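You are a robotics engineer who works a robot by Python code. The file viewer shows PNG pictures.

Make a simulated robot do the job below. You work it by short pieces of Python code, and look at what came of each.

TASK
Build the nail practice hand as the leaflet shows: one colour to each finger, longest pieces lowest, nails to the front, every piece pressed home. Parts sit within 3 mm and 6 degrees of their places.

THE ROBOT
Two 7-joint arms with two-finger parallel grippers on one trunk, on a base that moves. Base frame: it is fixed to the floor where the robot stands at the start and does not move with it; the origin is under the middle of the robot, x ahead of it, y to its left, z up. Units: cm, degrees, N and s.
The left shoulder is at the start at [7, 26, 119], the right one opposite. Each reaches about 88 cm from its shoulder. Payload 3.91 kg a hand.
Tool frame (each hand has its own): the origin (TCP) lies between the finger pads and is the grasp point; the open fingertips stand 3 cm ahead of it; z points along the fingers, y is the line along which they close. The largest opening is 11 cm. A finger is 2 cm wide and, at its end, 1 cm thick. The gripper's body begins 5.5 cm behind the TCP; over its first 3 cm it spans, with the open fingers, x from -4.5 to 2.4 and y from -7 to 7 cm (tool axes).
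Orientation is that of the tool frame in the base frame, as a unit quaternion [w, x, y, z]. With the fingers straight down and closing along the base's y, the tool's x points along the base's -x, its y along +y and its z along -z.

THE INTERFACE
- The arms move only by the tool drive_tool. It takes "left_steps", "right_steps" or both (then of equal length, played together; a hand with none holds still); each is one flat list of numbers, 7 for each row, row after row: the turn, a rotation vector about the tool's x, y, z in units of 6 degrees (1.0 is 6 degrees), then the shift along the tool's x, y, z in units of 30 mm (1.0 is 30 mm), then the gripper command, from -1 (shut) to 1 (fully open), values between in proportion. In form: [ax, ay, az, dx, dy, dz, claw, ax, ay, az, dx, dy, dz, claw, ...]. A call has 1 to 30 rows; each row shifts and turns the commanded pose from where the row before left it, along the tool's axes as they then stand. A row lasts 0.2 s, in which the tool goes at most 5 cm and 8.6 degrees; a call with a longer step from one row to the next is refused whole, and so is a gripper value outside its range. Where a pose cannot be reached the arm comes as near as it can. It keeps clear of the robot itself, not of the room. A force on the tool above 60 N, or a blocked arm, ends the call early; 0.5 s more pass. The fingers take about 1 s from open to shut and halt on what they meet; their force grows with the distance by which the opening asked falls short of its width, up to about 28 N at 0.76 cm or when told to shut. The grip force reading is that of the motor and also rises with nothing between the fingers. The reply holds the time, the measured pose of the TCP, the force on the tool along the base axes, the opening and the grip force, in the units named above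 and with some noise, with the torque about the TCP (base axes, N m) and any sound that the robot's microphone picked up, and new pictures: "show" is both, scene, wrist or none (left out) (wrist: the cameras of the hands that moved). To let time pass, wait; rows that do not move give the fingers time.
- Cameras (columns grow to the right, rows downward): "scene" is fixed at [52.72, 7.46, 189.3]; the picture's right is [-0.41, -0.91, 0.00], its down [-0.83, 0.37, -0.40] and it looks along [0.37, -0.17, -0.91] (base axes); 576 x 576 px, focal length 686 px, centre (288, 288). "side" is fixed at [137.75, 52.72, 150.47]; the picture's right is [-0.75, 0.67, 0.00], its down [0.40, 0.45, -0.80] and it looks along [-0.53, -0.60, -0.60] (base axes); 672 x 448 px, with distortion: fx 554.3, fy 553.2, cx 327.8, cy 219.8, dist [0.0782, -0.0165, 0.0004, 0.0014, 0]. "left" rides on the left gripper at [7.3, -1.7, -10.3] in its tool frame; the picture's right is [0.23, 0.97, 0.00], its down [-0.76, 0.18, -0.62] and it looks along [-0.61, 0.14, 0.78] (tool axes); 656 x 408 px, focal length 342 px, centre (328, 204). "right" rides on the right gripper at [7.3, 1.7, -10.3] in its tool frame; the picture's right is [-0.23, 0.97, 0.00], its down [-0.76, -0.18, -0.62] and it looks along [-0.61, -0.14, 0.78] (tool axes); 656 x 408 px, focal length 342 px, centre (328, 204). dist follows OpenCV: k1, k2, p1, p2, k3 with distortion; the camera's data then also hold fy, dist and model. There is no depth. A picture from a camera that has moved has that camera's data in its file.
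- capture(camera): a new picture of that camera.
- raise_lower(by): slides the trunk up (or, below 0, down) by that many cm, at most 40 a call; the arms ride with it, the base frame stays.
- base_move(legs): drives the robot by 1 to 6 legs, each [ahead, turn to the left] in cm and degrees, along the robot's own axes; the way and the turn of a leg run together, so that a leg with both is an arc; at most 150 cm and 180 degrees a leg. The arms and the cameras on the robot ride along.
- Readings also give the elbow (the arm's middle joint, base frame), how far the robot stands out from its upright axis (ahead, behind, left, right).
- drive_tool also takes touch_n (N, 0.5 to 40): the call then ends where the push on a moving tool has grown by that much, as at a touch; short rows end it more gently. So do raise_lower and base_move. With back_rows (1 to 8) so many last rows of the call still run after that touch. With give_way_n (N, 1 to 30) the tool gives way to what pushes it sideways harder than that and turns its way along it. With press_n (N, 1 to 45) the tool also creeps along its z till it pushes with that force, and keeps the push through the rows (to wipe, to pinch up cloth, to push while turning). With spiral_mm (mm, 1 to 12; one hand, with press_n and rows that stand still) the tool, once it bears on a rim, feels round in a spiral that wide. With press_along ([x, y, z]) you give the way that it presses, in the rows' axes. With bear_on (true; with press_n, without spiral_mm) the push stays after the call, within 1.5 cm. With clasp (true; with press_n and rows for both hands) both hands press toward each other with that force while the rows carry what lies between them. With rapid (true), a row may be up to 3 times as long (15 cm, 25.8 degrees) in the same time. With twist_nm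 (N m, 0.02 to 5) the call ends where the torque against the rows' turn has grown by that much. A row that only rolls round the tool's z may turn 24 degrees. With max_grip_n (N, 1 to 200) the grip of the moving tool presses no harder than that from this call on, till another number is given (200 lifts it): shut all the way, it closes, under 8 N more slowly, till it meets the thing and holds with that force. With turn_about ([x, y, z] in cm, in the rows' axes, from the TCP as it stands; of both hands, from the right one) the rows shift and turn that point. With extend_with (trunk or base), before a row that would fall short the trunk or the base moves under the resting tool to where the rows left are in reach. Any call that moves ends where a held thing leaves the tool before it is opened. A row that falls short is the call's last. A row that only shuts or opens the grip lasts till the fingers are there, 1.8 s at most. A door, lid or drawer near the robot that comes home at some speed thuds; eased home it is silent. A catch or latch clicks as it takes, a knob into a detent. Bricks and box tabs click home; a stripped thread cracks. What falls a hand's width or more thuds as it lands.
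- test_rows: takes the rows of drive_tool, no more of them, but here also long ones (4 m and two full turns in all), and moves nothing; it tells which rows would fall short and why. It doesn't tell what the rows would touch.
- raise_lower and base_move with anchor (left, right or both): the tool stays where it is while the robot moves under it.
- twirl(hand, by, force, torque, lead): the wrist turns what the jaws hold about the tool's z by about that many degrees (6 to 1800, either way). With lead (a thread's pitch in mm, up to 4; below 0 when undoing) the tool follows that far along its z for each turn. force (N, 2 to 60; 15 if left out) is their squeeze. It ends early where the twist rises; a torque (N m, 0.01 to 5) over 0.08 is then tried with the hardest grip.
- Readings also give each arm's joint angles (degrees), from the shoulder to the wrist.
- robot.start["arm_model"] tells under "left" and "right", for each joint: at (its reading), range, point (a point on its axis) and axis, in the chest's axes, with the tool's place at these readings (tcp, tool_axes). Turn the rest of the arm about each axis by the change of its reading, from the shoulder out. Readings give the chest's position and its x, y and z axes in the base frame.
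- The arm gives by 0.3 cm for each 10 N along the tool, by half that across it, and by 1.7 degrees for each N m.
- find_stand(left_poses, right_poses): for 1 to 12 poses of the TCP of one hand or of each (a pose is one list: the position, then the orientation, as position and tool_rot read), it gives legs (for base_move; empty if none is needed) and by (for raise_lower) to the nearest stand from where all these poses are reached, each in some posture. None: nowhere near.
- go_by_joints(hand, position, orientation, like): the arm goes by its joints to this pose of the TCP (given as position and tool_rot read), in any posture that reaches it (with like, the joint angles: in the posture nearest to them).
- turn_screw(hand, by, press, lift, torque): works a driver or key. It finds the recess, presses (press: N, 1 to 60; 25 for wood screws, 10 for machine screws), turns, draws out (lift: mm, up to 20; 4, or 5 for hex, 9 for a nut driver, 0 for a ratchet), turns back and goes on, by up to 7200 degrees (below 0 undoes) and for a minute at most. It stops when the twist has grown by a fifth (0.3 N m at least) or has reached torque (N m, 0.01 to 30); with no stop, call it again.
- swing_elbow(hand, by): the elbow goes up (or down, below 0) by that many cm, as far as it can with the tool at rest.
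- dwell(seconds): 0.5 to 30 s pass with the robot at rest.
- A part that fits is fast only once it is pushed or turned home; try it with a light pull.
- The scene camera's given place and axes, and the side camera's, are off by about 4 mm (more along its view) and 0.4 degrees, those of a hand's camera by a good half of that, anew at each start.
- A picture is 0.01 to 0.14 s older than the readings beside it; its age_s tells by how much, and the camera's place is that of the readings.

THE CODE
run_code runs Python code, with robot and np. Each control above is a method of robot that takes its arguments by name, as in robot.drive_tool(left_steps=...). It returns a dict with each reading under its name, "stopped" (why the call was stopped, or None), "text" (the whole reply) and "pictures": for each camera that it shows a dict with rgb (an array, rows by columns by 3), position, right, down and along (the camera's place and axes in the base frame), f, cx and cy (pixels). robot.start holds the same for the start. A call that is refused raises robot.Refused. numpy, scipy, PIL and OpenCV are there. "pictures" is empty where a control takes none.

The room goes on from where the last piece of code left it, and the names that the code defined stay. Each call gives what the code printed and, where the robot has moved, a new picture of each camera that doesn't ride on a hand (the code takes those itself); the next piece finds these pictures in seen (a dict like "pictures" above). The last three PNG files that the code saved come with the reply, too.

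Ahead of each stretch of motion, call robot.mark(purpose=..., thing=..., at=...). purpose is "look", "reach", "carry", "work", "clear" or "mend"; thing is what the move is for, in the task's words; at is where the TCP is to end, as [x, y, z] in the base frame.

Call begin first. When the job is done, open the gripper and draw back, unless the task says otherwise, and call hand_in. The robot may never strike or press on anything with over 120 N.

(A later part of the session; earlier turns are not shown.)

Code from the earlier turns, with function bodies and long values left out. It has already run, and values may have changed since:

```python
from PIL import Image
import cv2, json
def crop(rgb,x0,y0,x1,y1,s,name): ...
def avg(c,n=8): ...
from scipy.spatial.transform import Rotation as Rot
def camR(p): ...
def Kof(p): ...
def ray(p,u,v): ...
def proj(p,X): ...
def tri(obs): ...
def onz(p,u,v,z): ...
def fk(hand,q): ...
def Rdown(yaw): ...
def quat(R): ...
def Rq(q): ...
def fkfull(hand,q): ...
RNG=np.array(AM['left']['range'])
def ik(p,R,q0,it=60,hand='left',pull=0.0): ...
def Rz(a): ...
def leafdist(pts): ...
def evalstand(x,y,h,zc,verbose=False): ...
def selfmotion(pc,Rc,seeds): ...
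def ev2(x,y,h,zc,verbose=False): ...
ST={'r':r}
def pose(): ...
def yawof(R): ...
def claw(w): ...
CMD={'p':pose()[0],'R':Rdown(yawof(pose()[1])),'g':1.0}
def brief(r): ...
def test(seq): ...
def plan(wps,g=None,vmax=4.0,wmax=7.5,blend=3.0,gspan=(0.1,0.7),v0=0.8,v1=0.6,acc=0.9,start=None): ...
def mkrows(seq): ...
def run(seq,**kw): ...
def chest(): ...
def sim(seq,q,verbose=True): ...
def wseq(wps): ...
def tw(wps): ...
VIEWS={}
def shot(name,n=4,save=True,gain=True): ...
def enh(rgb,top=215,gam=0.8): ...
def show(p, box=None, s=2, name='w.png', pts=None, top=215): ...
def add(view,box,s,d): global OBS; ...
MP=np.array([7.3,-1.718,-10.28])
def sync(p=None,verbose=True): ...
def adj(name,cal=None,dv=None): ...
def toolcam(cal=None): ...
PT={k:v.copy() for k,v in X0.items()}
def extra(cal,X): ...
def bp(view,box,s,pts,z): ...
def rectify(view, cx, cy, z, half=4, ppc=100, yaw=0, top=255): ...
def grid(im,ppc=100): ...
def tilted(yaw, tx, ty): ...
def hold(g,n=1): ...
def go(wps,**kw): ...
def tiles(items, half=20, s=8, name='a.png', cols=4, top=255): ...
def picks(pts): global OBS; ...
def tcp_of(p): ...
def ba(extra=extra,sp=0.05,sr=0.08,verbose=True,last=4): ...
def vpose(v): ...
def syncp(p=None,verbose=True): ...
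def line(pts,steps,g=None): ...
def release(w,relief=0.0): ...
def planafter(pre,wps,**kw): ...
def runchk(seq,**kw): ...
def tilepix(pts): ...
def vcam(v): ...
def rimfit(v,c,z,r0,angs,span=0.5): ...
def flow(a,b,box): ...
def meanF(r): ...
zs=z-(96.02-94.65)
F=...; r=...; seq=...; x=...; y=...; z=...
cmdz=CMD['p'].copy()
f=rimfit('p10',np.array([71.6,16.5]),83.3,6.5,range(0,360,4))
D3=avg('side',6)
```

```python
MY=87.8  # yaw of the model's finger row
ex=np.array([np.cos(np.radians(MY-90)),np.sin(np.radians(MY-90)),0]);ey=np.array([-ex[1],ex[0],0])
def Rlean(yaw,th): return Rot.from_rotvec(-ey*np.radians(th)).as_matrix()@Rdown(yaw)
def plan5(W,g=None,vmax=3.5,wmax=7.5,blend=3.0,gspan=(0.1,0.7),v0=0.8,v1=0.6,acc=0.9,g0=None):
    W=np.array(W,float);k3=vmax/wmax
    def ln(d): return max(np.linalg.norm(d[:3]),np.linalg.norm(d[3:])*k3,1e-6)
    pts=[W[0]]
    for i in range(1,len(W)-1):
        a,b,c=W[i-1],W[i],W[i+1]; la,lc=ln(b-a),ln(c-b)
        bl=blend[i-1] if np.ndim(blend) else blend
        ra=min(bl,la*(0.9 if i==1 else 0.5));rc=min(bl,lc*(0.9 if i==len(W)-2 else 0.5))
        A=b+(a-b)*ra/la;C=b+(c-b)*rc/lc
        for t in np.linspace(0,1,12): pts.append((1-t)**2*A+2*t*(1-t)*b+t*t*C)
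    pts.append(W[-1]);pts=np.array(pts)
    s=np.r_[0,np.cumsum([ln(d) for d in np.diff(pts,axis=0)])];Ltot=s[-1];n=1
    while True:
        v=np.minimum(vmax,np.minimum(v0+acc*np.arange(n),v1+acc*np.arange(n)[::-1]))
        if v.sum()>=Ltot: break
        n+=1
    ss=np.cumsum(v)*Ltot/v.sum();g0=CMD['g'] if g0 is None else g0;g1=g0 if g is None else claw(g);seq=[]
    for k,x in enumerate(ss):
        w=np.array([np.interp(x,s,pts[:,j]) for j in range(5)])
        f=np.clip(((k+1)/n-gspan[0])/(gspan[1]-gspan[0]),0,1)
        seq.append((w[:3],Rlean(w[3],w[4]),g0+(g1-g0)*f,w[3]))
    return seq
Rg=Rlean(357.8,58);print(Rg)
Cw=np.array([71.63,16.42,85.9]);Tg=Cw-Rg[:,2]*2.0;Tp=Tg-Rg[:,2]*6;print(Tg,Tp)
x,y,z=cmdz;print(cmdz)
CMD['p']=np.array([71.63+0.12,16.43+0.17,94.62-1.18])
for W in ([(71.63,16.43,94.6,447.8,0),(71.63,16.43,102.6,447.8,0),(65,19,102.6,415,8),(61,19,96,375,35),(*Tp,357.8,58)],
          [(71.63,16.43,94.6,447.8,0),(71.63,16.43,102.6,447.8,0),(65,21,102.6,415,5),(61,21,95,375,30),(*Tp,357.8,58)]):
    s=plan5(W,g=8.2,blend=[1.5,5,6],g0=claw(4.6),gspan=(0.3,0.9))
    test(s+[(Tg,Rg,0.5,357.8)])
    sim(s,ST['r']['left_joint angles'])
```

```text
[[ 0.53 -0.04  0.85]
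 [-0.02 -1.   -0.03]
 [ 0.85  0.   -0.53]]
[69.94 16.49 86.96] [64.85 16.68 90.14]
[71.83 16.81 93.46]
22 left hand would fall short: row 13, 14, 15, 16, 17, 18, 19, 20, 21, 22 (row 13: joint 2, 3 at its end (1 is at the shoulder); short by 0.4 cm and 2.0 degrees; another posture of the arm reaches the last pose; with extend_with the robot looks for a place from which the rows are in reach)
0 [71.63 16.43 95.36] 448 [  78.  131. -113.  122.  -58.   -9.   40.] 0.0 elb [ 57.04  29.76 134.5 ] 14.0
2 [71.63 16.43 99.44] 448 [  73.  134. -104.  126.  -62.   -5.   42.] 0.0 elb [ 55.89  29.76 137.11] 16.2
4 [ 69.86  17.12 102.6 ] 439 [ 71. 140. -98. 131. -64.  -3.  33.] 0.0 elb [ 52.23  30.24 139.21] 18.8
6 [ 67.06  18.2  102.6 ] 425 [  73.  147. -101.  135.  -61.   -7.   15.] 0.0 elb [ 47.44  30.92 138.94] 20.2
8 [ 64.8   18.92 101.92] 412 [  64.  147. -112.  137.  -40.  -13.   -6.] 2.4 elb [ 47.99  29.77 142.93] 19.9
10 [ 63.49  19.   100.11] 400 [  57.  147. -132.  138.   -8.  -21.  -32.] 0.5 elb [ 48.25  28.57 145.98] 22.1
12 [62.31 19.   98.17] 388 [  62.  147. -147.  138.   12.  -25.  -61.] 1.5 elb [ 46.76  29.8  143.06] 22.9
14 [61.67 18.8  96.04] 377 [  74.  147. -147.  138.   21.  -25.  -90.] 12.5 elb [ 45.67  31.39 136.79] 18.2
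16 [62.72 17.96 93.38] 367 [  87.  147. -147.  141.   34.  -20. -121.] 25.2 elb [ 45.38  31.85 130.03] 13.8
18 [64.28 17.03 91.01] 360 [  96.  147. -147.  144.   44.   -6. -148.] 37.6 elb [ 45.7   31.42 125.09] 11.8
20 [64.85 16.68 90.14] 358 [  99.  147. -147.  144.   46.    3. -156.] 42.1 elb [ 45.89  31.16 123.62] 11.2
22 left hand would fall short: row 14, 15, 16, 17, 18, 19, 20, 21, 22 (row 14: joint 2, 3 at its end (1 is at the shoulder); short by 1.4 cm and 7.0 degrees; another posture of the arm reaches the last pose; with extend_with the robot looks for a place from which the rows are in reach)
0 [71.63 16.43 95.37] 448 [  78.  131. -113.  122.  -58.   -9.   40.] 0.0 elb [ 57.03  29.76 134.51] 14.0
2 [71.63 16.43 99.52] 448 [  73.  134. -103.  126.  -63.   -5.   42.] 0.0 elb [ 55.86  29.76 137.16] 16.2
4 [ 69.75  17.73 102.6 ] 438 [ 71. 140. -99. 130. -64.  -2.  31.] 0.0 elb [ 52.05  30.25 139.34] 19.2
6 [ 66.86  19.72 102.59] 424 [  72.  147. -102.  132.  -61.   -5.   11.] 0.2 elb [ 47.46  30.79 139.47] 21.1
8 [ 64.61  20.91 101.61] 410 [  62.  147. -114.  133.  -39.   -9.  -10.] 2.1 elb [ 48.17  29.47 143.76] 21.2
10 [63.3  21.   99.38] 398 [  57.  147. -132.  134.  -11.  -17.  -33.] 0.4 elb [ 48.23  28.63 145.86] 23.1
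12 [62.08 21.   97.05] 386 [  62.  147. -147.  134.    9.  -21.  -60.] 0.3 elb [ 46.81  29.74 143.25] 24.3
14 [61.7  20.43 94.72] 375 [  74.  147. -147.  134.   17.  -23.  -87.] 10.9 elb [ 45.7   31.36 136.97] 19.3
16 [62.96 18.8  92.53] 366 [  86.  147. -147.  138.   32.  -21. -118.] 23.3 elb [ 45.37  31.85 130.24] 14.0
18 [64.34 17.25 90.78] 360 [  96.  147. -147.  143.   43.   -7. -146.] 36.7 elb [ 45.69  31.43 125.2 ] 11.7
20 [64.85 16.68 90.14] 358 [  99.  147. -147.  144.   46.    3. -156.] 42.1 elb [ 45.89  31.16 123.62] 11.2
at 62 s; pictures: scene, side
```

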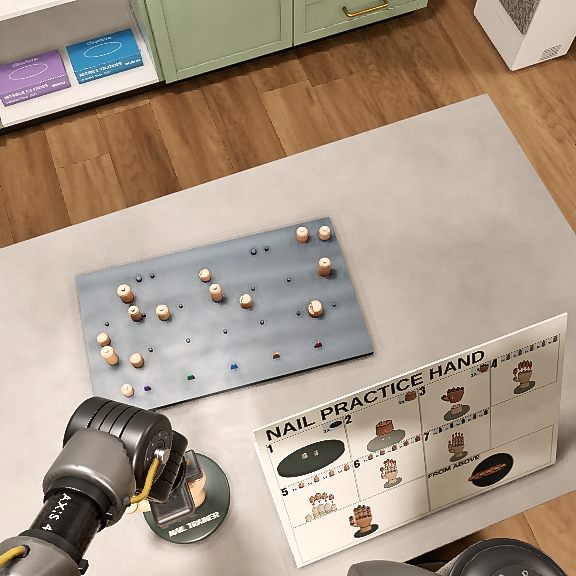

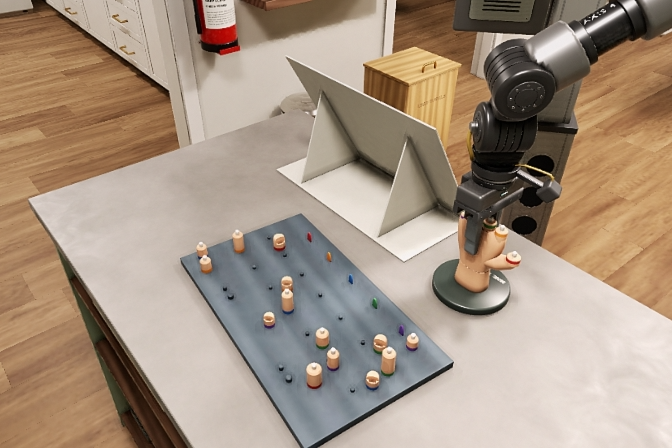

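```python
rng=np.random.default_rng(0)
def allsols(p,R,n=60,zc=None):
    cp,cR=chest()
    if zc: cp=cp.copy();cp[2]=zc
    out=[]
    for i in range(n):
        q,e=ik(cR.T@(p-cp),cR.T@R,RNG[:,0]+rng.random(7)*(RNG[:,1]-RNG[:,0]),it=80)
        if e<0.1 and all(np.abs(q-o[0]).max()>18 for o in out):
            pts=fkfull('left',q)[2]@cR.T+cp;out.append((q,pts[3],leafdist(pts),np.minimum(q-RNG[:,0],RNG[:,1]-q).min()))
    return sorted(out,key=lambda o:o[0][0])
for th in (45,58):
    Rg=Rlean(357.8,th);Tg=Cw-Rg[:,2]*2.0
    print(th)
    for q,e,l,m in allsols(Tg,Rg): print(np.round(q),e,round(l,1),round(m))
print('top')
for q,e,l,m in allsols(np.array([71.6,16.4,102.6]),Rdown(87.8)): print(np.round(q),e,round(l,1),round(m))
```

```text
45
[ -66.    3.   47.  121.  -14.  -26. -123.] [ 29.51  23.89 113.6 ] 20.6 0
[ -38.  -10.   85.  120.  -57.  -30. -133.] [ 29.13  10.52 100.7 ] 20.6 13
[ -19.   -8.  110.  118.  -82.  -35. -137.] [35.5   3.61 95.43] 20.6 2
[ 111.  111.  136.  118.   84.  -35. -103.] [ 65.35  25.12 123.24] 20.6 0
58
[ -66.    1.   36.  116.    8.  -12. -134.] [ 27.96  22.79 113.19] 24.2 0
[ -27.  -17.   96.  115.  -54.  -17. -150.] [28.66  3.48 98.01] 24.2 6
[ -13.  -13.  118.  113.  -75.  -22. -155.] [35.01 -1.41 94.56] 24.2 9
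top
[-66. 126. -90. 128.  66.  -1.  51.] [ 82.03  -2.21 138.96] 18.3 0
[-48. 126. -92. 128.  49.  -0.  50.] [ 79.96   0.57 144.43] 18.3 16
[-18. 128. -96. 129.  23.   1.  49.] [ 74.68   7.17 150.67] 18.3 15
[ 33. 132. -99. 129. -26.   1.  46.] [ 62.25  21.76 150.14] 18.3 15
[ 87. 137. -94. 128. -84.  -2.  43.] [ 53.46  30.92 131.91] 18.3 0
[ 93.  54.  94. 128.  84.  -2.  52.] [ 83.03  -3.85 131.86] 18.3 0
[128.  54.  88. 128.  53.  -0.  50.] [ 80.51  -0.15 143.3 ] 18.3 16
[147.  53.  86. 128.  36.   0.  49.] [ 77.53   3.65 148.08] 18.3 16
[170.  52.  83. 129.  15.   1.  48.] [ 72.85   9.39 151.67] 18.3 0
at 62 s; pictures: none, as the robot has not moved
```

```python
def Rside(az,th,flip):
    # fingers point along azimuth az, th degrees from straight down; flip: camera below
    R=Rdown(az)@Rot.from_rotvec([0,np.radians(th),0]).as_matrix()
    return R@Rot.from_rotvec([0,0,np.pi]).as_matrix() if flip else R
qn=np.array(ST['r']['left_joint angles'])
for az in (-30,-60,-92,178,150):
  for th in (48,65):
    R=Rside(az,th,az>90);T=Cw-R[:,2]*2
    S=[s for s in allsols(T,R,n=25) if s[3]>5]
    print(az,th,[(np.round(s[0]).astype(int).tolist(),round(s[2])) for s in S][:6])
```

```text
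-30 48 [([-53, 1, 74, 107, -55, -2, -145], 25), ([-40, -1, 92, 105, -75, -8, -151], 25)]
-30 65 [([-59, 1, 58, 99, -30, 22, -150], 30)]
-60 48 []
-60 65 []
-92 48 []
-92 65 []
178 48 [([5, 84, -65, 68, -75, 40, -69], 17), ([38, 85, -106, 71, -66, 45, -64], 17)]
178 65 []
150 48 [([64, 82, -128, 84, -71, 23, -72], 15), ([70, 39, 133, 88, 47, 32, -16], 14)]
150 65 []
at 62 s; pictures: none, as the robot has not moved
```

```python
TH=-48
Rg=Rlean(357.8,TH);Cw=np.array([71.63,16.42,85.7]);Tg=Cw-Rg[:,2]*2.2;Tp=Tg-Rg[:,2]*4.5;print(Rg,Tg,Tp)
CMD['p']=np.array([71.63+0.22,16.43+0.22,93.45])
W=[(71.63,16.43,94.6,447.8,0),(71.63,16.43,102.8,447.8,0),(80,16,102.8,418,-6),(81.5,16,95.5,372,-36),(*Tp,357.8,TH)]
s=plan5(W,g=7.8,blend=[1.5,5,5],g0=claw(4.6),gspan=(0.3,0.9))
test(s+[(Tg,Rg,0.5,357.8)])
sim(s+[(Tg,Rg,0.5,357.8)]*2,qn)
for p_,R_,g_,y_ in s[::2]: print(p_,'tips',p_+3*R_[:,2],'cam',p_+R_@MP)
```

```text
[[ 0.67 -0.04 -0.74]
 [-0.03 -1.    0.03]
 [-0.74 -0.   -0.67]] [73.26 16.36 87.17] [76.61 16.23 90.18]
21 every row is in reach
0 [71.63 16.43 95.37] 448 [  78.  131. -113.  122.  -58.   -9.   40.] 0.0 elb [ 57.03  29.76 134.5 ] 14.0
2 [71.63 16.43 99.48] 448 [  73.  134. -103.  126.  -63.   -5.   42.] 0.0 elb [ 55.88  29.76 137.13] 16.2
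4 [ 74.04  16.31 102.8 ] 439 [ 68. 132. -94. 123. -67.   3.  35.] 0.0 elb [ 57.51  28.81 139.17] 18.7
6 [ 77.92  16.11 102.76] 425 [ 65. 125. -91. 114. -68.   8.  19.] 0.0 elb [ 61.6   27.13 138.98] 20.1
8 [ 80.13  16.   101.79] 412 [ 62. 119. -90. 105. -70.  13.   3.] 0.0 elb [ 65.44  25.07 138.39] 21.4
10 [80.59 16.   99.92] 400 [ 58. 113. -91.  96. -73.  20. -13.] 0.0 elb [ 69.03  22.72 137.15] 22.0
12 [80.98 16.   98.02] 388 [ 53. 105. -91.  86. -76.  26. -30.] 0.0 elb [ 72.47  19.9  135.11] 23.1
14 [81.12 16.01 95.97] 376 [ 47.  97. -91.  73. -81.  32. -50.] 0.0 elb [ 75.55  16.6  131.9 ] 24.1
16 [79.02 16.12 92.81] 365 [ 43.  89. -95.  64. -84.  39. -68.] 0.0 elb [ 77.46  13.61 127.91] 20.9
18 [76.93 16.21 90.53] 359 [ 39.  84. -98.  61. -83.  43. -76.] 0.0 elb [ 78.05  11.97 125.19] 18.5
20 [73.26 16.36 87.17] 358 [ 31.  85. -97.  70. -69.  44. -66.] 0.0 elb [ 77.51  12.89 125.07] 16.8
[71.63 16.43 95.37] tips [71.63 16.43 92.37] cam [ 70.19  23.79 105.65]
[71.63 16.43 99.48] tips [71.63 16.43 96.48] cam [ 70.19  23.79 109.76]
[ 74.04  16.31 102.8 ] tips [73.95 16.31 99.8 ] cam [ 74.02  23.79 113.09]
[ 77.92  16.11 102.76] tips [77.68 16.12 99.77] cam [ 80.26  23.42 112.91]
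[ 80.13  16.   101.79] tips [79.6  16.02 98.84] cam [ 85.03  22.74 111.41]
[80.59 16.   99.92] tips [79.67 16.04 97.07] cam [ 88.03  21.89 108.4 ]
[80.98 16.   98.02] tips [79.68 16.05 95.31] cam [ 90.54  20.78 104.92]
[81.12 16.01 95.97] tips [79.46 16.07 93.47] cam [ 92.28  19.49 101.  ]
[79.02 16.12 92.81] tips [77.01 16.19 90.58] cam [91.22 18.25 95.73]
[76.93 16.21 90.53] tips [74.73 16.3  88.5 ] cam [89.47 17.57 92.18]
at 62 s; pictures: scene, side
```

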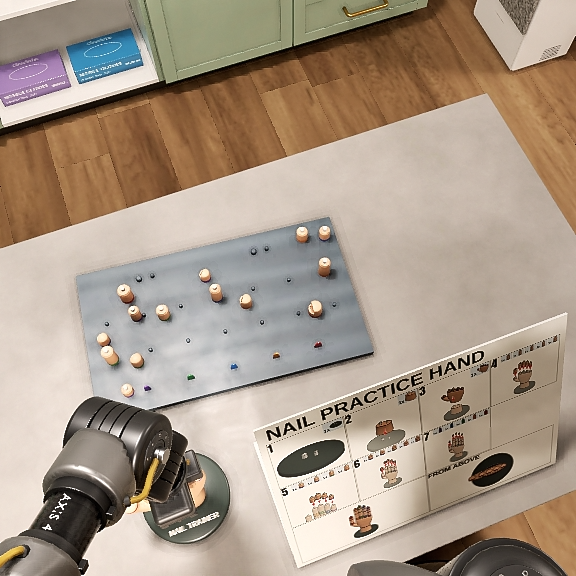

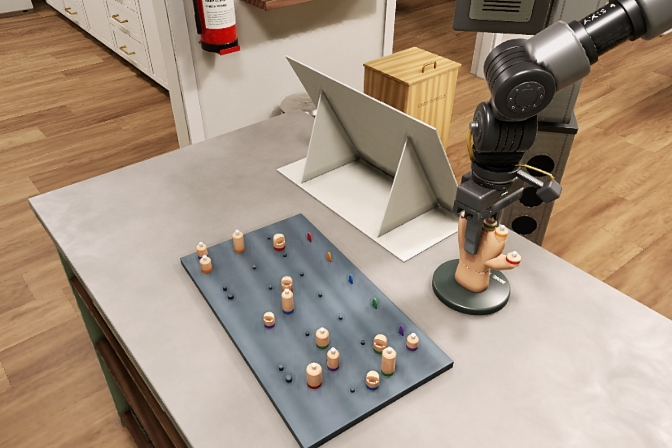

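```python
seq=line([(71.63,16.43,94.55),(71.63,16.43,94.87)],[3,2]);seq+=[seq[-1]]*3
r=run(seq);print(meanF(r))
D4=avg('side',4)
print('thumb',flow(D3['rgb'],D4['rgb'],(500,248,526,270)),'base',flow(D3['rgb'],D4['rgb'],(430,294,515,318)))
```

```text
t 63.5 p [71.49, 16.42, 94.84] yaw 87.73 tilt [0.   0.16] F [0.5, 1.3, -2.8] T [0.13, -0.06, -0.04] w 3.19 gf 27.8 stop None
    ["left joints allow a turn about the tool's z of: [210.0, -130.0]"]
['left_mean force: [0.5, 1.43, -3.04]']
thumb (array([ 0.25, -0.68], dtype=float32), 0.957) base (array([0., 0.], dtype=float32), 1.0)
at 64 s; pictures: scene, side
```

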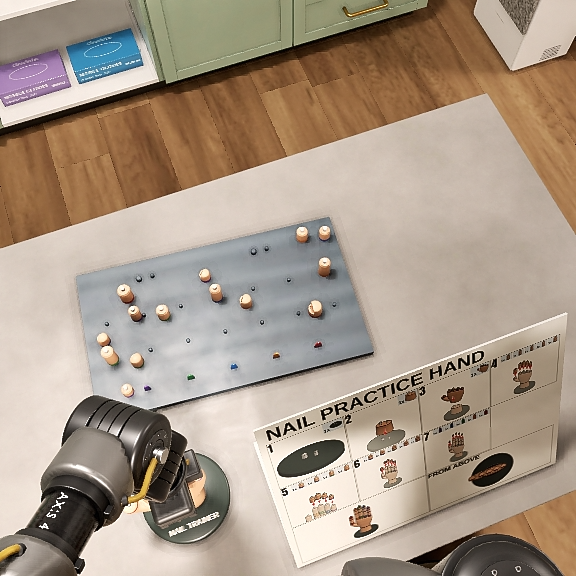

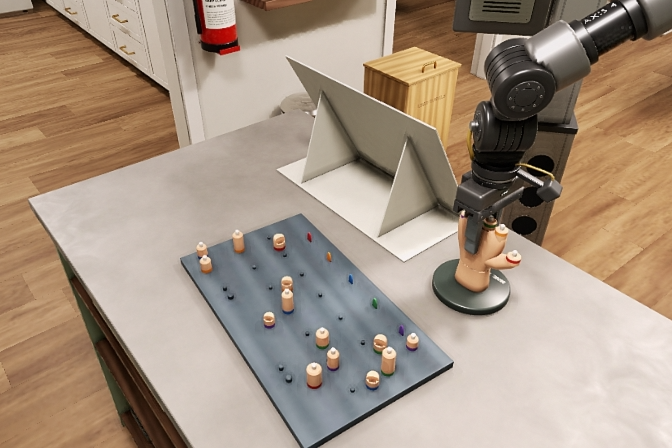

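```python
robot.mark(purpose='mend',thing='grip the wrist piece itself to press it home',at=[float(v) for v in Tg])
seq=line([(71.65,16.46,94.58)],[2]);seq+=[(seq[-1][0],seq[-1][1],claw(4.8),seq[-1][3])]
r=run(seq)
W[0]=(71.65,16.46,94.58,447.8,0)
s=plan5(W,g=7.8,blend=[1.5,5,5],gspan=(0.3,0.8))
r=runchk(s)
p=shot('m1');print(tcp_of(p)[0],tcp_of(p)[1])
```

```text
t 64.6 p [71.49, 16.52, 94.55] yaw 87.65 tilt [0.   0.16] F [0.3, -1.2, -0.3] T [0.0, 0.01, 0.0] w 4.83 gf 0.1 stop None
    ["left joints allow a turn about the tool's z of: [210.0, -130.0]"]
t 69.0 p [76.49, 16.25, 90.18] yaw -1.79 tilt [-42.59   1.54] F [0.6, 0.1, 0.5] T [-0.01, 0.01, 0.01] w 7.8 gf 0.1 stop None
    ["left joints allow a turn about the tool's z of: [90.0, -240.0]"]
  q [31.6, 83.6, -89.6, 60.7, -84.6, 42.3, -77.4] chest 130.84 elbow [78.27, 12.3, 124.59]
[76.55 16.22 90.16] [[ 0.67 -0.04 -0.75]
 [-0.02 -1.    0.03]
 [-0.75  0.   -0.67]]
at 69 s; pictures: scene, side, w.png
```

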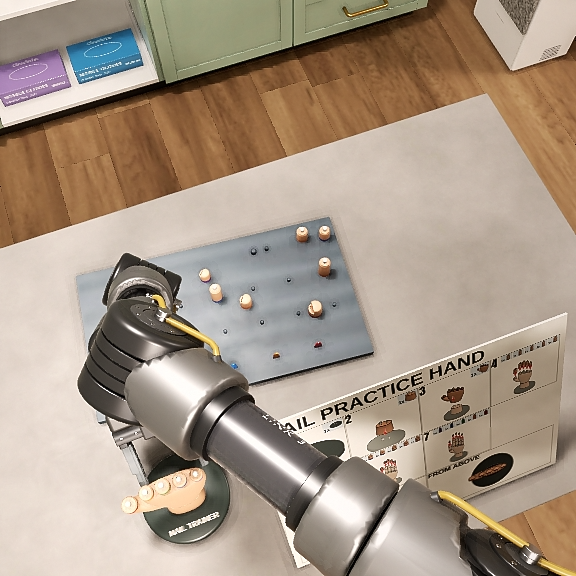

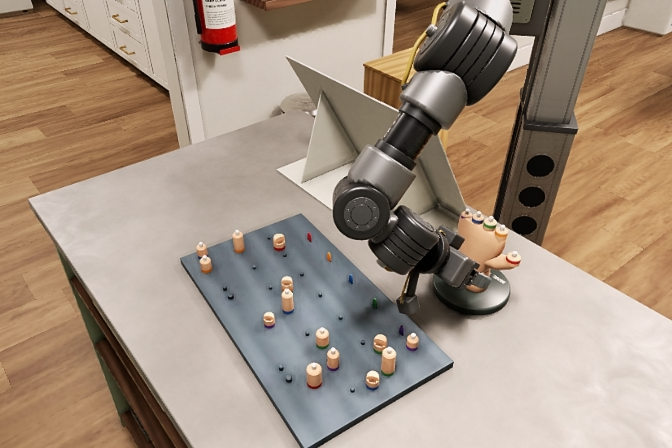

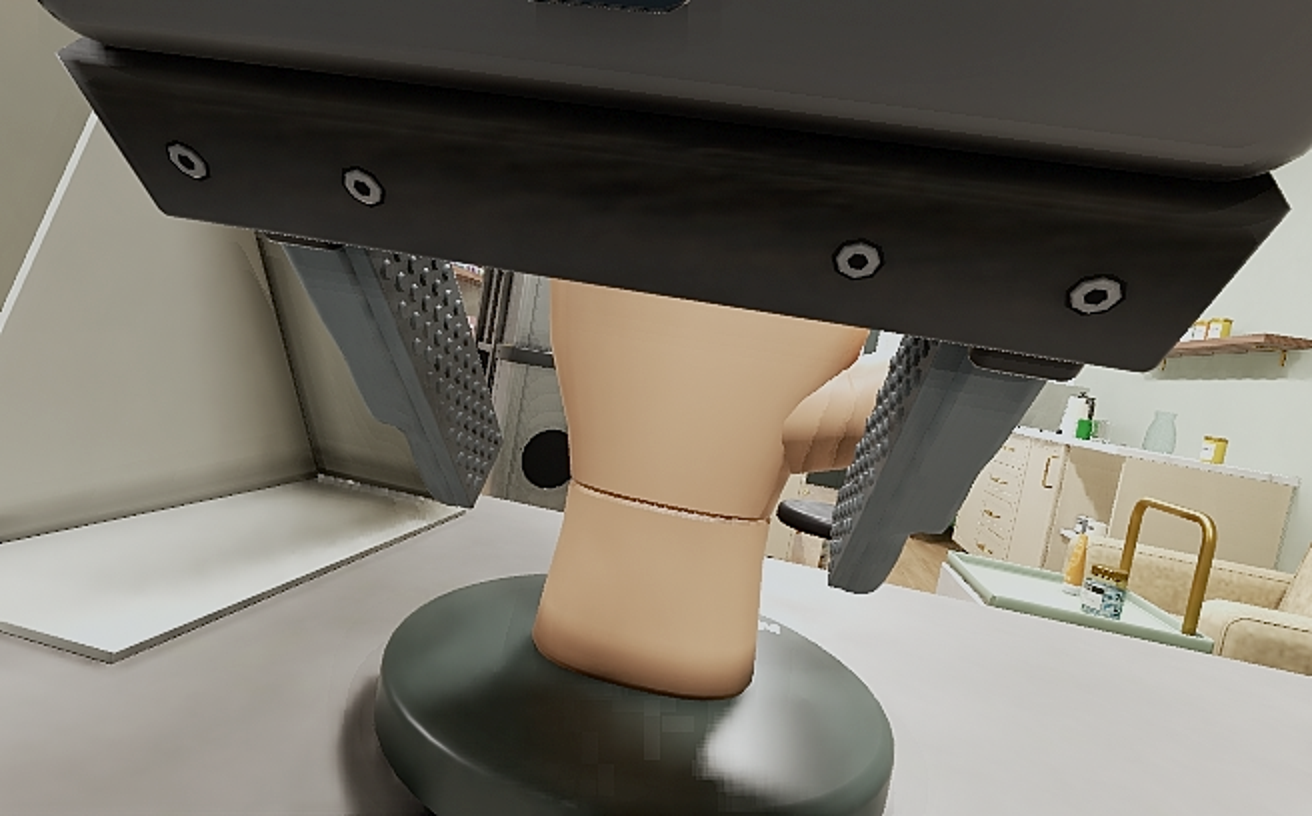

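```python
def onplane(cam,u,v,p0,n):
    o,d=ray(cam,u,v);return o+d*((np.array(p0)-o)@n)/(d@n)
c=adj('m1');t,R=tcp_of(VIEWS['m1'])
E=np.array([onplane(c,656-u/2,408-v/2,[71.63,16.42,0],ex) for u,v in [(545,585),(757,630),(572,482),(768,520),(533,636),(753,680)]]);print(E)
yc=(E[0,1]+E[1,1])/2;print(yc)
Tg2=Tg+[0,yc-16.42,0]
CMD['p']=t.copy()
seq=line([t+(Tg2-t)*0.3+[0,(Tg2[1]-t[1]-0.1)*0.5,0],Tg2],[2,4],g=7.4)
seq+=[(seq[-1][0],seq[-1][1],-1.0,seq[-1][3])]
r=runchk(seq)
p=shot('m2');print(tcp_of(p)[0])
```

```text
[[71.52 13.51 84.86]
 [71.74 19.29 84.97]
 [71.53 13.77 87.79]
 [71.73 19.04 87.85]
 [71.51 13.41 83.4 ]
 [71.75 19.43 83.64]]
16.397422395230738
t 71.8 p [73.13, 16.32, 87.2] yaw -1.95 tilt [-42.66   1.58] F [1.1, 2.8, 0.1] T [0.23, -0.04, 0.0] w 5.71 gf 28.0 stop None
    ["left joints allow a turn about the tool's z of: [110.0, -240.0]", 'heard: snap']
  q [24.2, 85.1, -89.2, 70.8, -69.7, 42.5, -65.3] chest 130.84 elbow [77.46, 13.46, 124.85]
[73.19 16.39 87.21]
at 72 s; pictures: scene, side, w.png
```

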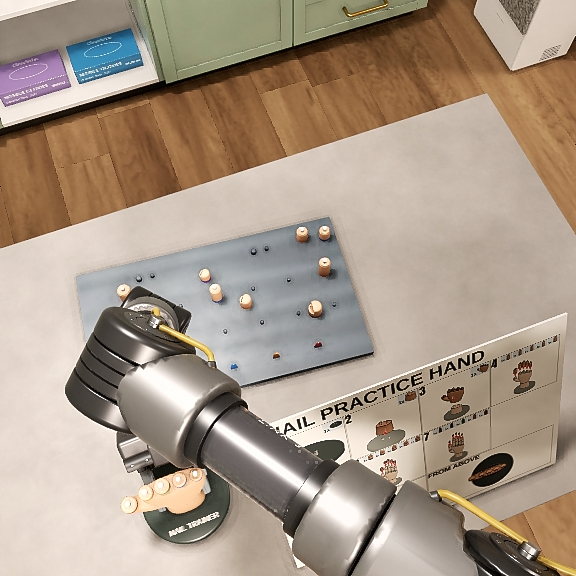

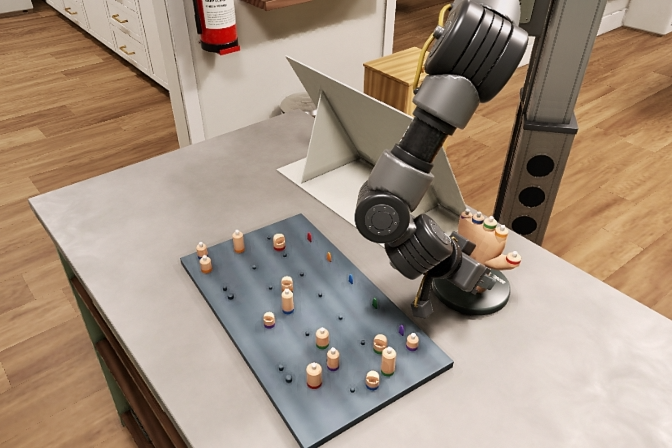

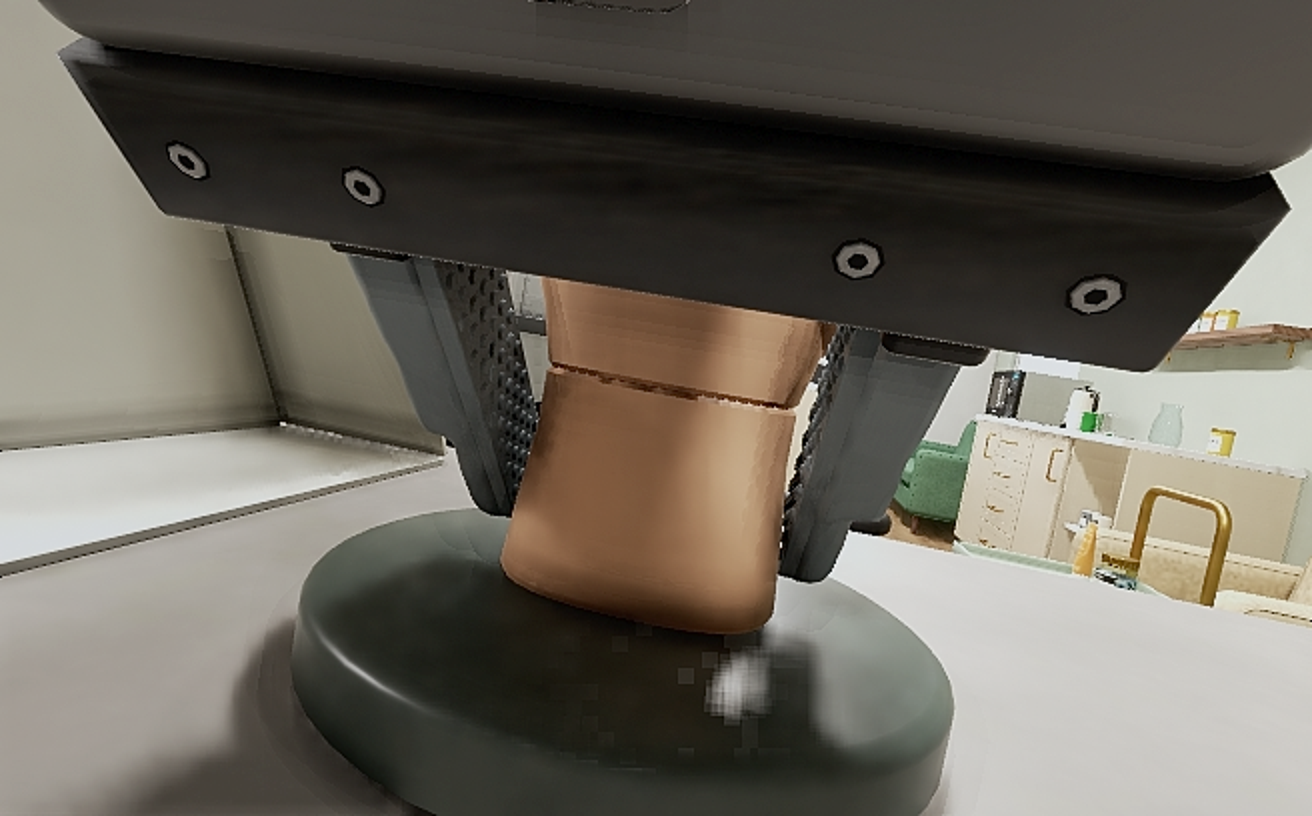

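```python
D5=avg('side',4)
x,y,z=CMD['p']
seq=line([(x+0.01,y+0.04,z-0.2),(x+0.01,y+0.04,z+0.22)],[2,3]);seq+=[seq[-1]]*3
r=run(seq);print(meanF(r));cmdz=CMD['p'].copy()
D4=avg('side',4)
print('thumb',flow(D5['rgb'],D4['rgb'],(500,248,526,270)),'base',flow(D5['rgb'],D4['rgb'],(480,294,515,318)))
```

```text
t 73.5 p [73.13, 16.33, 87.2] yaw -1.95 tilt [-42.66   1.58] F [-0.8, -0.8, -5.6] T [0.24, -0.04, 0.11] w 5.71 gf 28.5 stop None
    ["left joints allow a turn about the tool's z of: [110.0, -240.0]"]
['left_mean force: [-1.13, -0.39, -5.37]']
thumb (array([0.03, 0.01], dtype=float32), 0.999) base (array([-0.  ,  0.01], dtype=float32), 1.0)
at 74 s; pictures: scene, side
```

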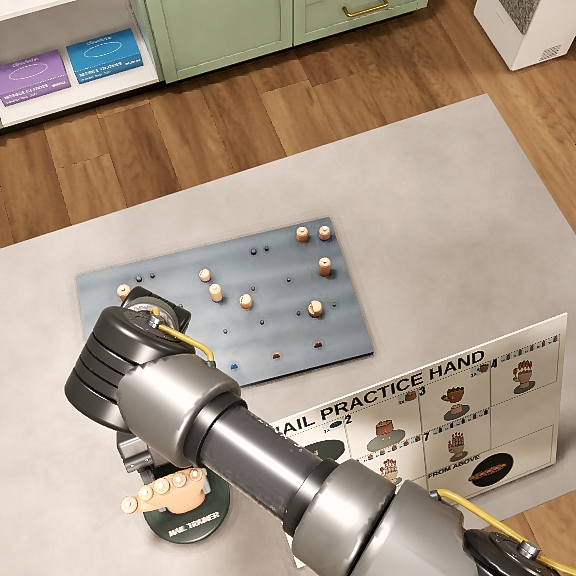

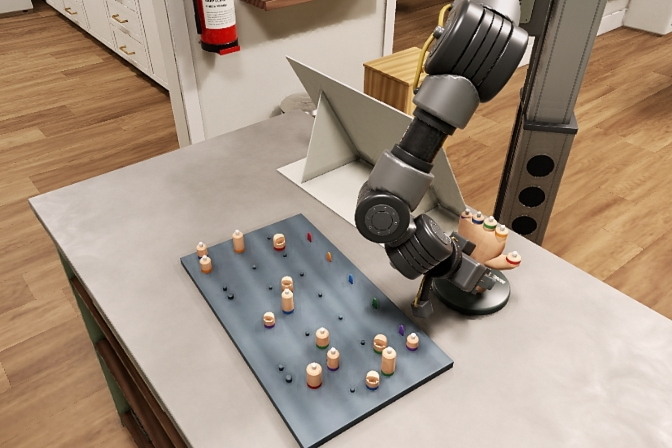

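```python
C0=np.array([71.63,16.42,0])
SOFF=dict(red=6.35,org=3.37,grn=1.14,blu=-1.14,pur=-3.40)
TOP={k:C0+ey*SOFF[k]+[0,0,z] for k,z in dict(red=94.31,org=97.66,grn=98.12,blu=97.77,pur=96.99).items()}
for k in ['purL','bluL','grnL','orgL','redL','purM','bluM','grnM','orgM']: print(k,PT[k])
robot.mark(purpose='clear',thing='wrist piece',at=[float(v) for v in Tp])
x,y,z=cmdz
seq=line([(x,y,z-0.22)],[1]);seq+=[(seq[-1][0],seq[-1][1],claw(7.6),seq[-1][3])]
r=run(seq)
robot.mark(purpose='reach',thing='purple long piece',at=[101.6,13.7,87.6])
a=CMD['p'];X=PT['purL']
W=[(*a,357.8,TH),(*(a-Rg[:,2]*5),357.8,TH),(87,15.5,95,374,-20),(X[0],X[1],94,402,0),(X[0],X[1],91,402,0)]
s=plan5(W,g=3.2,blend=[2,6,2.5],gspan=(0.35,0.85))
r=runchk(s)
p=shot('pL1');syncp(p)
def rt(items,half=1.5,ppc=160,name='a.png',top=255):
    # rectified tiles: (view,point,label); up = tool x; ticks every mm
    T=[];B=[]
    for v,X,lab in items:
        R=tcp_of(VIEWS[v])[1];yaw=yawof(R)
        im=rectify(vcam(v),X[0],X[1],X[2],half=half,ppc=ppc,yaw=yaw,top=top).copy();n=im.shape[0];c=n//2
        ov=im.copy()
        for rr in (0.3,0.8,1.0): cv2.circle(ov,(c,c),int(rr*ppc),(0,90,255),1,cv2.LINE_AA)
        cv2.drawMarker(ov,(c,c),(255,0,0),cv2.MARKER_CROSS,15,1)
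        im=cv2.addWeighted(im,0.4,ov,0.6,0)
        cv2.putText(im,lab,(3,14),cv2.FONT_HERSHEY_SIMPLEX,0.5,(0,255,255),1)
        T.append(im);B.append((v,np.array(X,float),yaw))
    Image.fromarray(np.hstack(T)).save(name);ST['rt']=(B,n,ppc)
def rp(x,y):
    B,n,ppc=ST['rt'];v,X,yaw=B[int(x//n)]
    up=np.array([np.cos(np.radians(yaw)),np.sin(np.radians(yaw)),0]);rt_=np.array([up[1],-up[0],0])
    return X+rt_*((x%n)-n/2)/ppc-up*(y-n/2)/ppc
rt([('pL1',PT['purL'],'peg top'),('pL1',PT['purL']-[0,0,0.6],'face'),('pL1',np.r_[PT['purL'][:2],83.3],'foot')])
```

```text
purL [101.66  13.76  87.05]
bluL [99.6   0.45 87.94]
grnL [96.26 19.73 88.22]
orgL [ 96.68 -17.93  87.76]
redL [105.65  14.12  87.21]
purM [90.18 19.11 86.02]
bluM [102.75 -20.83  86.47]
grnM [100.16   9.59  86.75]
orgM [104.18 -17.18  86.48]
t 74.2 p [73.16, 16.37, 87.21] yaw -1.79 tilt [-42.66   1.54] F [0.7, -0.5, 0.0] T [0.01, 0.0, -0.02] w 7.6 gf 0.1 stop None
    ["left joints allow a turn about the tool's z of: [110.0, -240.0]"]
t 77.7 p [101.71, 13.83, 90.86] yaw 41.84 tilt [-0.21 -0.08] F [-0.3, -0.7, 0.6] T [0.01, 0.03, 0.01] w 3.2 gf 0.0 stop None
    ["left joints allow a turn about the tool's z of: [150.0, -230.0]"]
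  q [49.3, 83.8, -83.5, 41.7, -63.0, 22.0, -30.4] chest 130.14 elbow [79.15, 10.9, 125.74]
  est [101.66  13.83  90.99] yaw 41.78 tilt [-0.33 -0.12]
at 78 s; pictures: scene, side, w.png, a.png
```

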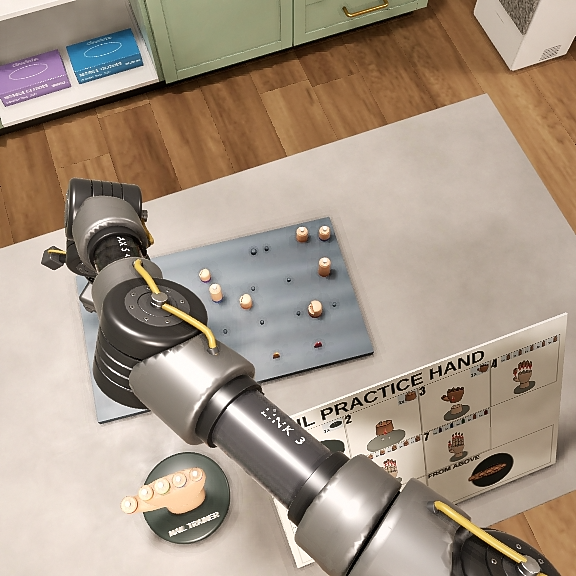

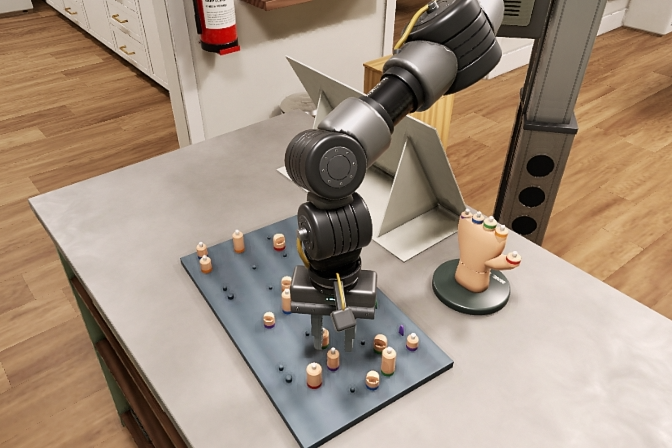

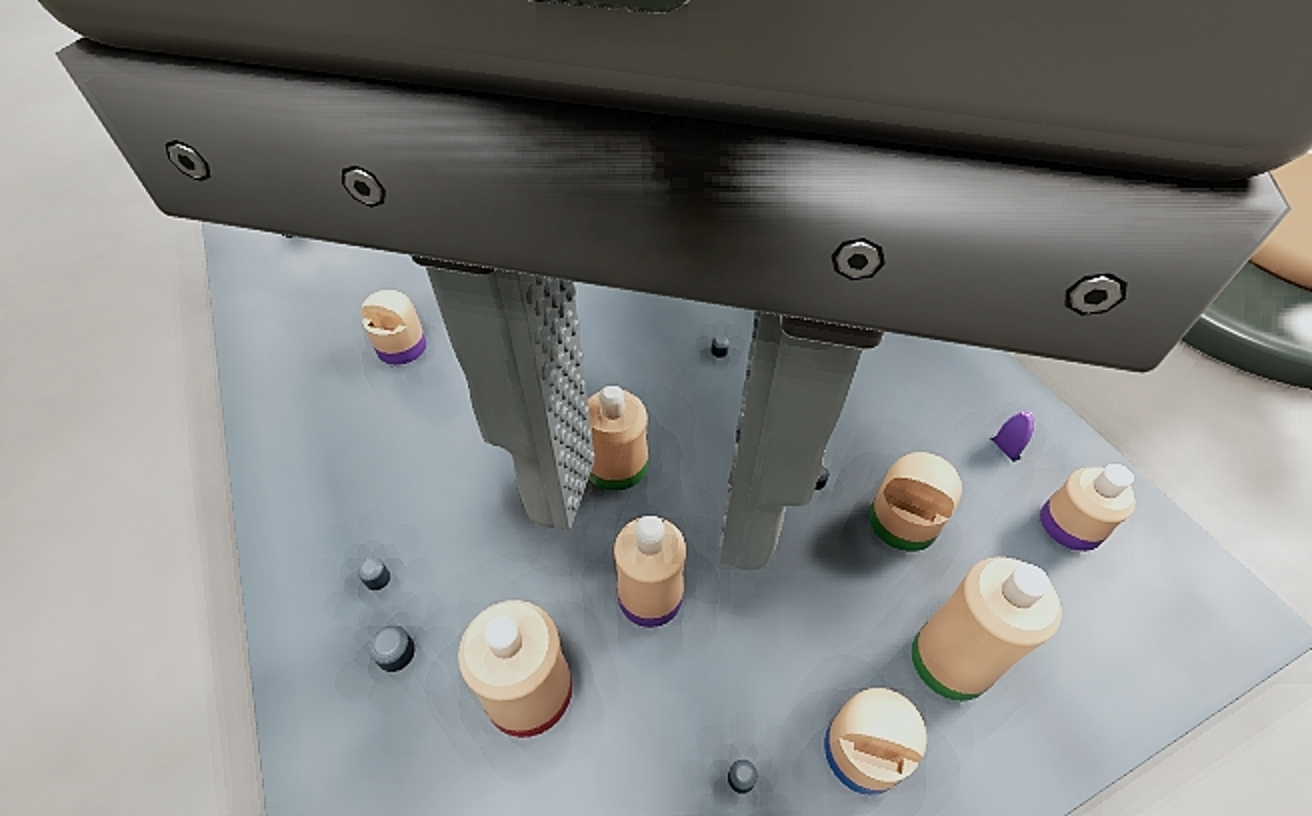

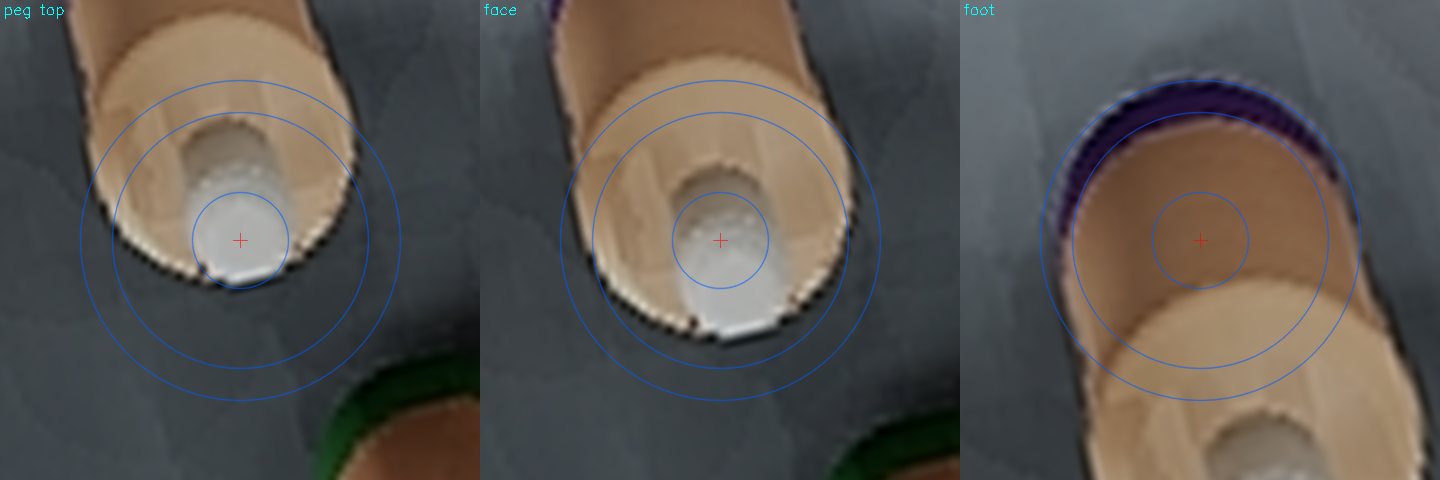

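```python
ZT=83.3;HP=0.73
HELD={}
def grab(key,X,tips=1.1,yaw=None,w=None):
    yaw=CMD['yaw'] if yaw is None else yaw;z=ZT+tips+3;z0=CMD['p'][2]
    seq=plan([(X[0],X[1],z0-0.9,yaw),(X[0],X[1],z,yaw)],blend=0.8,vmax=1.6,g=w)
    seq+=[(seq[-1][0],seq[-1][1],-1.0,seq[-1][3])]
    r=runchk(seq)
    if r is None: return None
    p=shot(key+'_g',save=False);t,R=tcp_of(p)
    zg=0.5*(t[2]+z);HELD.clear();HELD.update(key=key,foot=zg-ZT,top=zg-X[2],w=r['left_gripper_width'])
    CMD['p']=0.5*(CMD['p']+t);print('  held',HELD);return r
def carry(fin,hover=2.6,zl=None,via=None):
    T=TOP[fin];x,y,z=CMD['p'];zh=T[2]+hover+HELD['foot'];zl=zl or 89.3+HELD['foot']
    y0=CMD['yaw'];y1=447.8
    via=via or (83,max(T[1],12.5),max(zh,zl)+0.3,y1-0.12*(y1-y0))
    return go([(x,y,zl+1.5,y0),via,(T[0],T[1],zh+0.3,y1),(T[0],T[1],zh,y1)][:2]+[(T[0],T[1],zh,y1)],blend=[3,7],v0=0.7,wmax=8)
def hoverlook(key,fin):
    p=shot(key+'_h',save=False);syncp(p);t,R=tcp_of(p);v=key+'_h'
    rt([(v,t+R@[0,0,HELD['top']],'held peg'),(v,t+R@[0,0,HELD['foot']],'held foot'),(v,TOP[fin],'target peg')])
    show(p,(200,110,460,408),2,'w.png')
X=rp(239,226);print(X)
robot.mark(purpose='reach',thing='purple long piece',at=[float(X[0]),float(X[1]),87.4])
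r=grab('purL',X)
robot.mark(purpose='carry',thing='purple long piece onto the little finger',at=[71.5,13.0,100.4])
if r and r['left_gripper_width']>1.2 and carry('pur'): hoverlook('purL','pur')
```

```text
[101.72  13.82  87.05]
t 79.6 p [101.68, 13.82, 87.41] yaw 41.84 tilt [-0.12  0.32] F [0.1, -0.7, 0.2] T [-0.03, 0.01, 0.02] w 1.56 gf 27.8 stop None
    ["left joints allow a turn about the tool's z of: [160.0, -220.0]"]
  q [43.6, 78.5, -85.6, 35.6, -56.3, 26.3, -28.3] chest 130.92 elbow [79.72, 9.12, 123.45]
  held {'key': 'purL', 'foot': np.float64(4.104569852401937), 'top': np.float64(0.35672612129692993), 'w': 1.56}
t 82.8 p [71.4, 13.01, 103.46] yaw 87.73 tilt [-0.17 -0.16] F [-0.3, 0.0, -0.3] T [-0.03, 0.01, 0.05] w 1.56 gf 28.5 stop None
    ["left joints allow a turn about the tool's z of: [220.0, -110.0]"]
  q [65.3, 132.6, -92.5, 133.7, -63.5, -1.7, 52.9] chest 131.18 elbow [57.79, 28.87, 141.17]
  est [ 71.48  13.01 103.53] yaw 87.72 tilt [-0.21 -0.11]
at 83 s; pictures: scene, side, a.png, w.png
```

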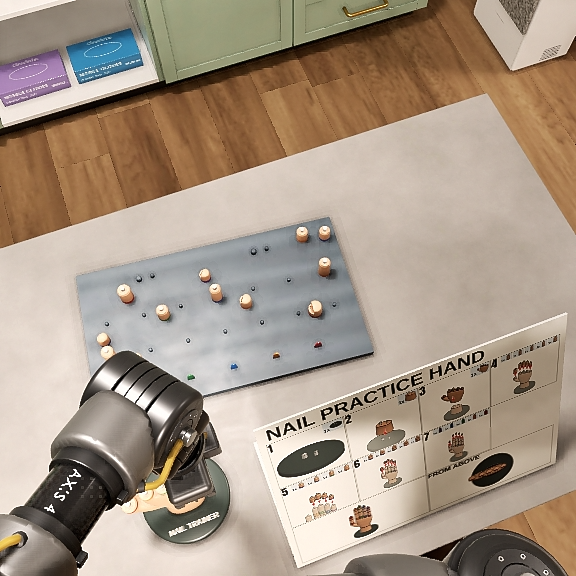

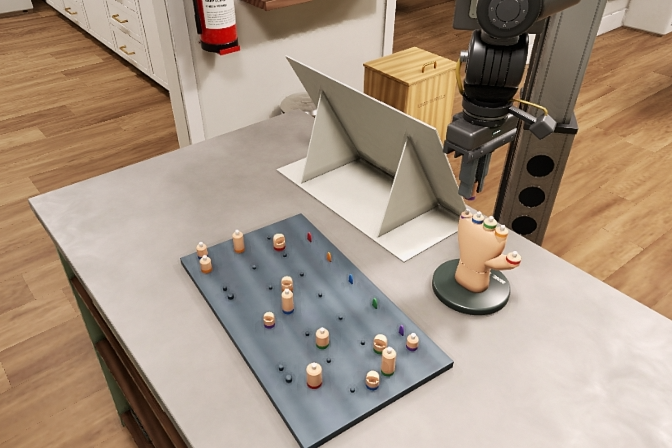

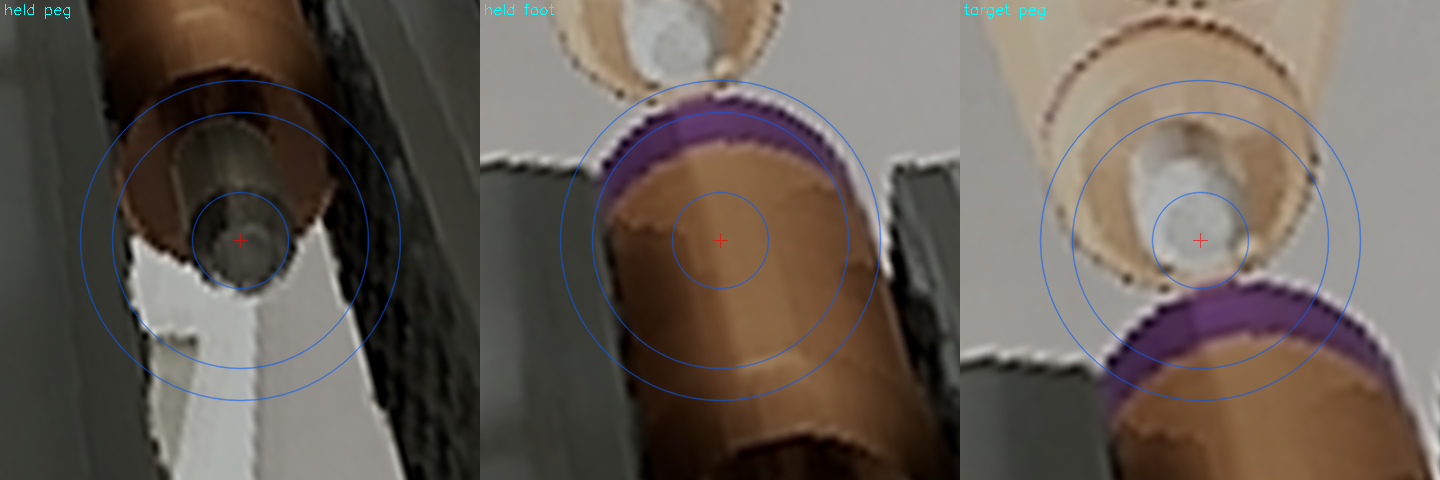

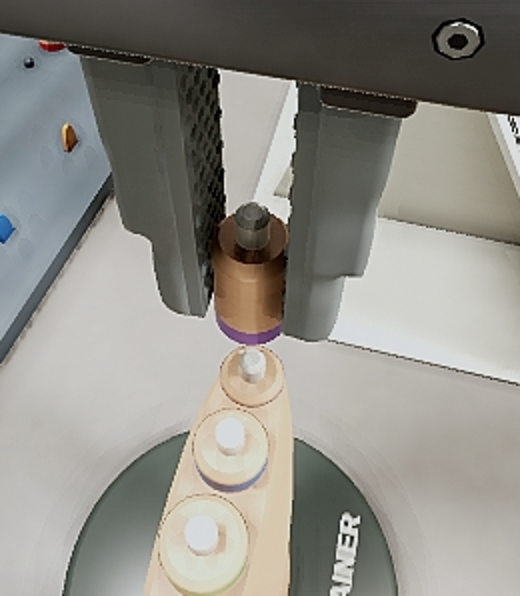

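```python
def place(key,fin,held,tgt,depth=0.12,stop=0.35):
    t,R=tcp_of(VIEWS[key+'_h'])
    off=held-(t+R@[0,0,HELD['top']]); off=off+R[:,2]*HELD['foot']; off[2]=0
    g=tgt-off;zs=TOP[fin][2]-HP+HELD['foot'];z0=CMD['p'][2];print('  goal',g[:2],'seat',round(zs,2))
    robot.mark(purpose='carry',thing=NAMES[key]+' onto its peg',at=[float(g[0]),float(g[1]),float(zs)])
    r=run(line([(g[0],g[1],z0-0.8),(g[0],g[1],zs+1.0),(g[0],g[1],zs+stop)],[2,max(1,int(np.ceil((z0-0.8-zs-1.0)/0.5))),3]),touch_n=4)
    if r['stopped'] or 'heard' in r['text']: return r
    return press(key,zs,depth)
def press(key,zs,depth):
    x,y,z=CMD['p'];robot.mark(purpose='work',thing='press the '+NAMES[key]+' home',at=[float(x),float(y),float(zs)])
    seq=line([(x+0.01,y+0.01,zs-depth)],[3]);seq+=[seq[-1]]*2
    r=run(seq);print(meanF(r));ST['zs']=zs;return r
CN=dict(pur='purple',blu='blue',grn='green',org='orange',red='red');KN=dict(L='long piece',M='middle piece',T='fingertip',N='nail')
NAMES={a+b:CN[a]+' '+KN[b] for a in CN for b in KN}
r=place('purL','pur',rp(239,238),rp(1194,213))
```

```text
goal [71.49 13.19] seat 100.36
t 85.1 p [71.51, 13.21, 101.09] yaw 87.73 tilt [-0.41 -0.24] F [-0.5, -2.1, 1.1] T [-0.05, 0.04, 0.01] w 1.56 gf 27.4 stop stopped in row 8 (left hand): the force on the tool changed by as much as was asked; the commanded pose now lies on the row's line, as far along as the tool got
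    ["left joints allow a turn about the tool's z of: [220.0, -120.0]", "stopped in row 8 (left hand): the force on the tool changed by as much as was asked; the commanded pose now lies on the row's line, as far along as the tool got"]
at 85 s; pictures: scene, side
```

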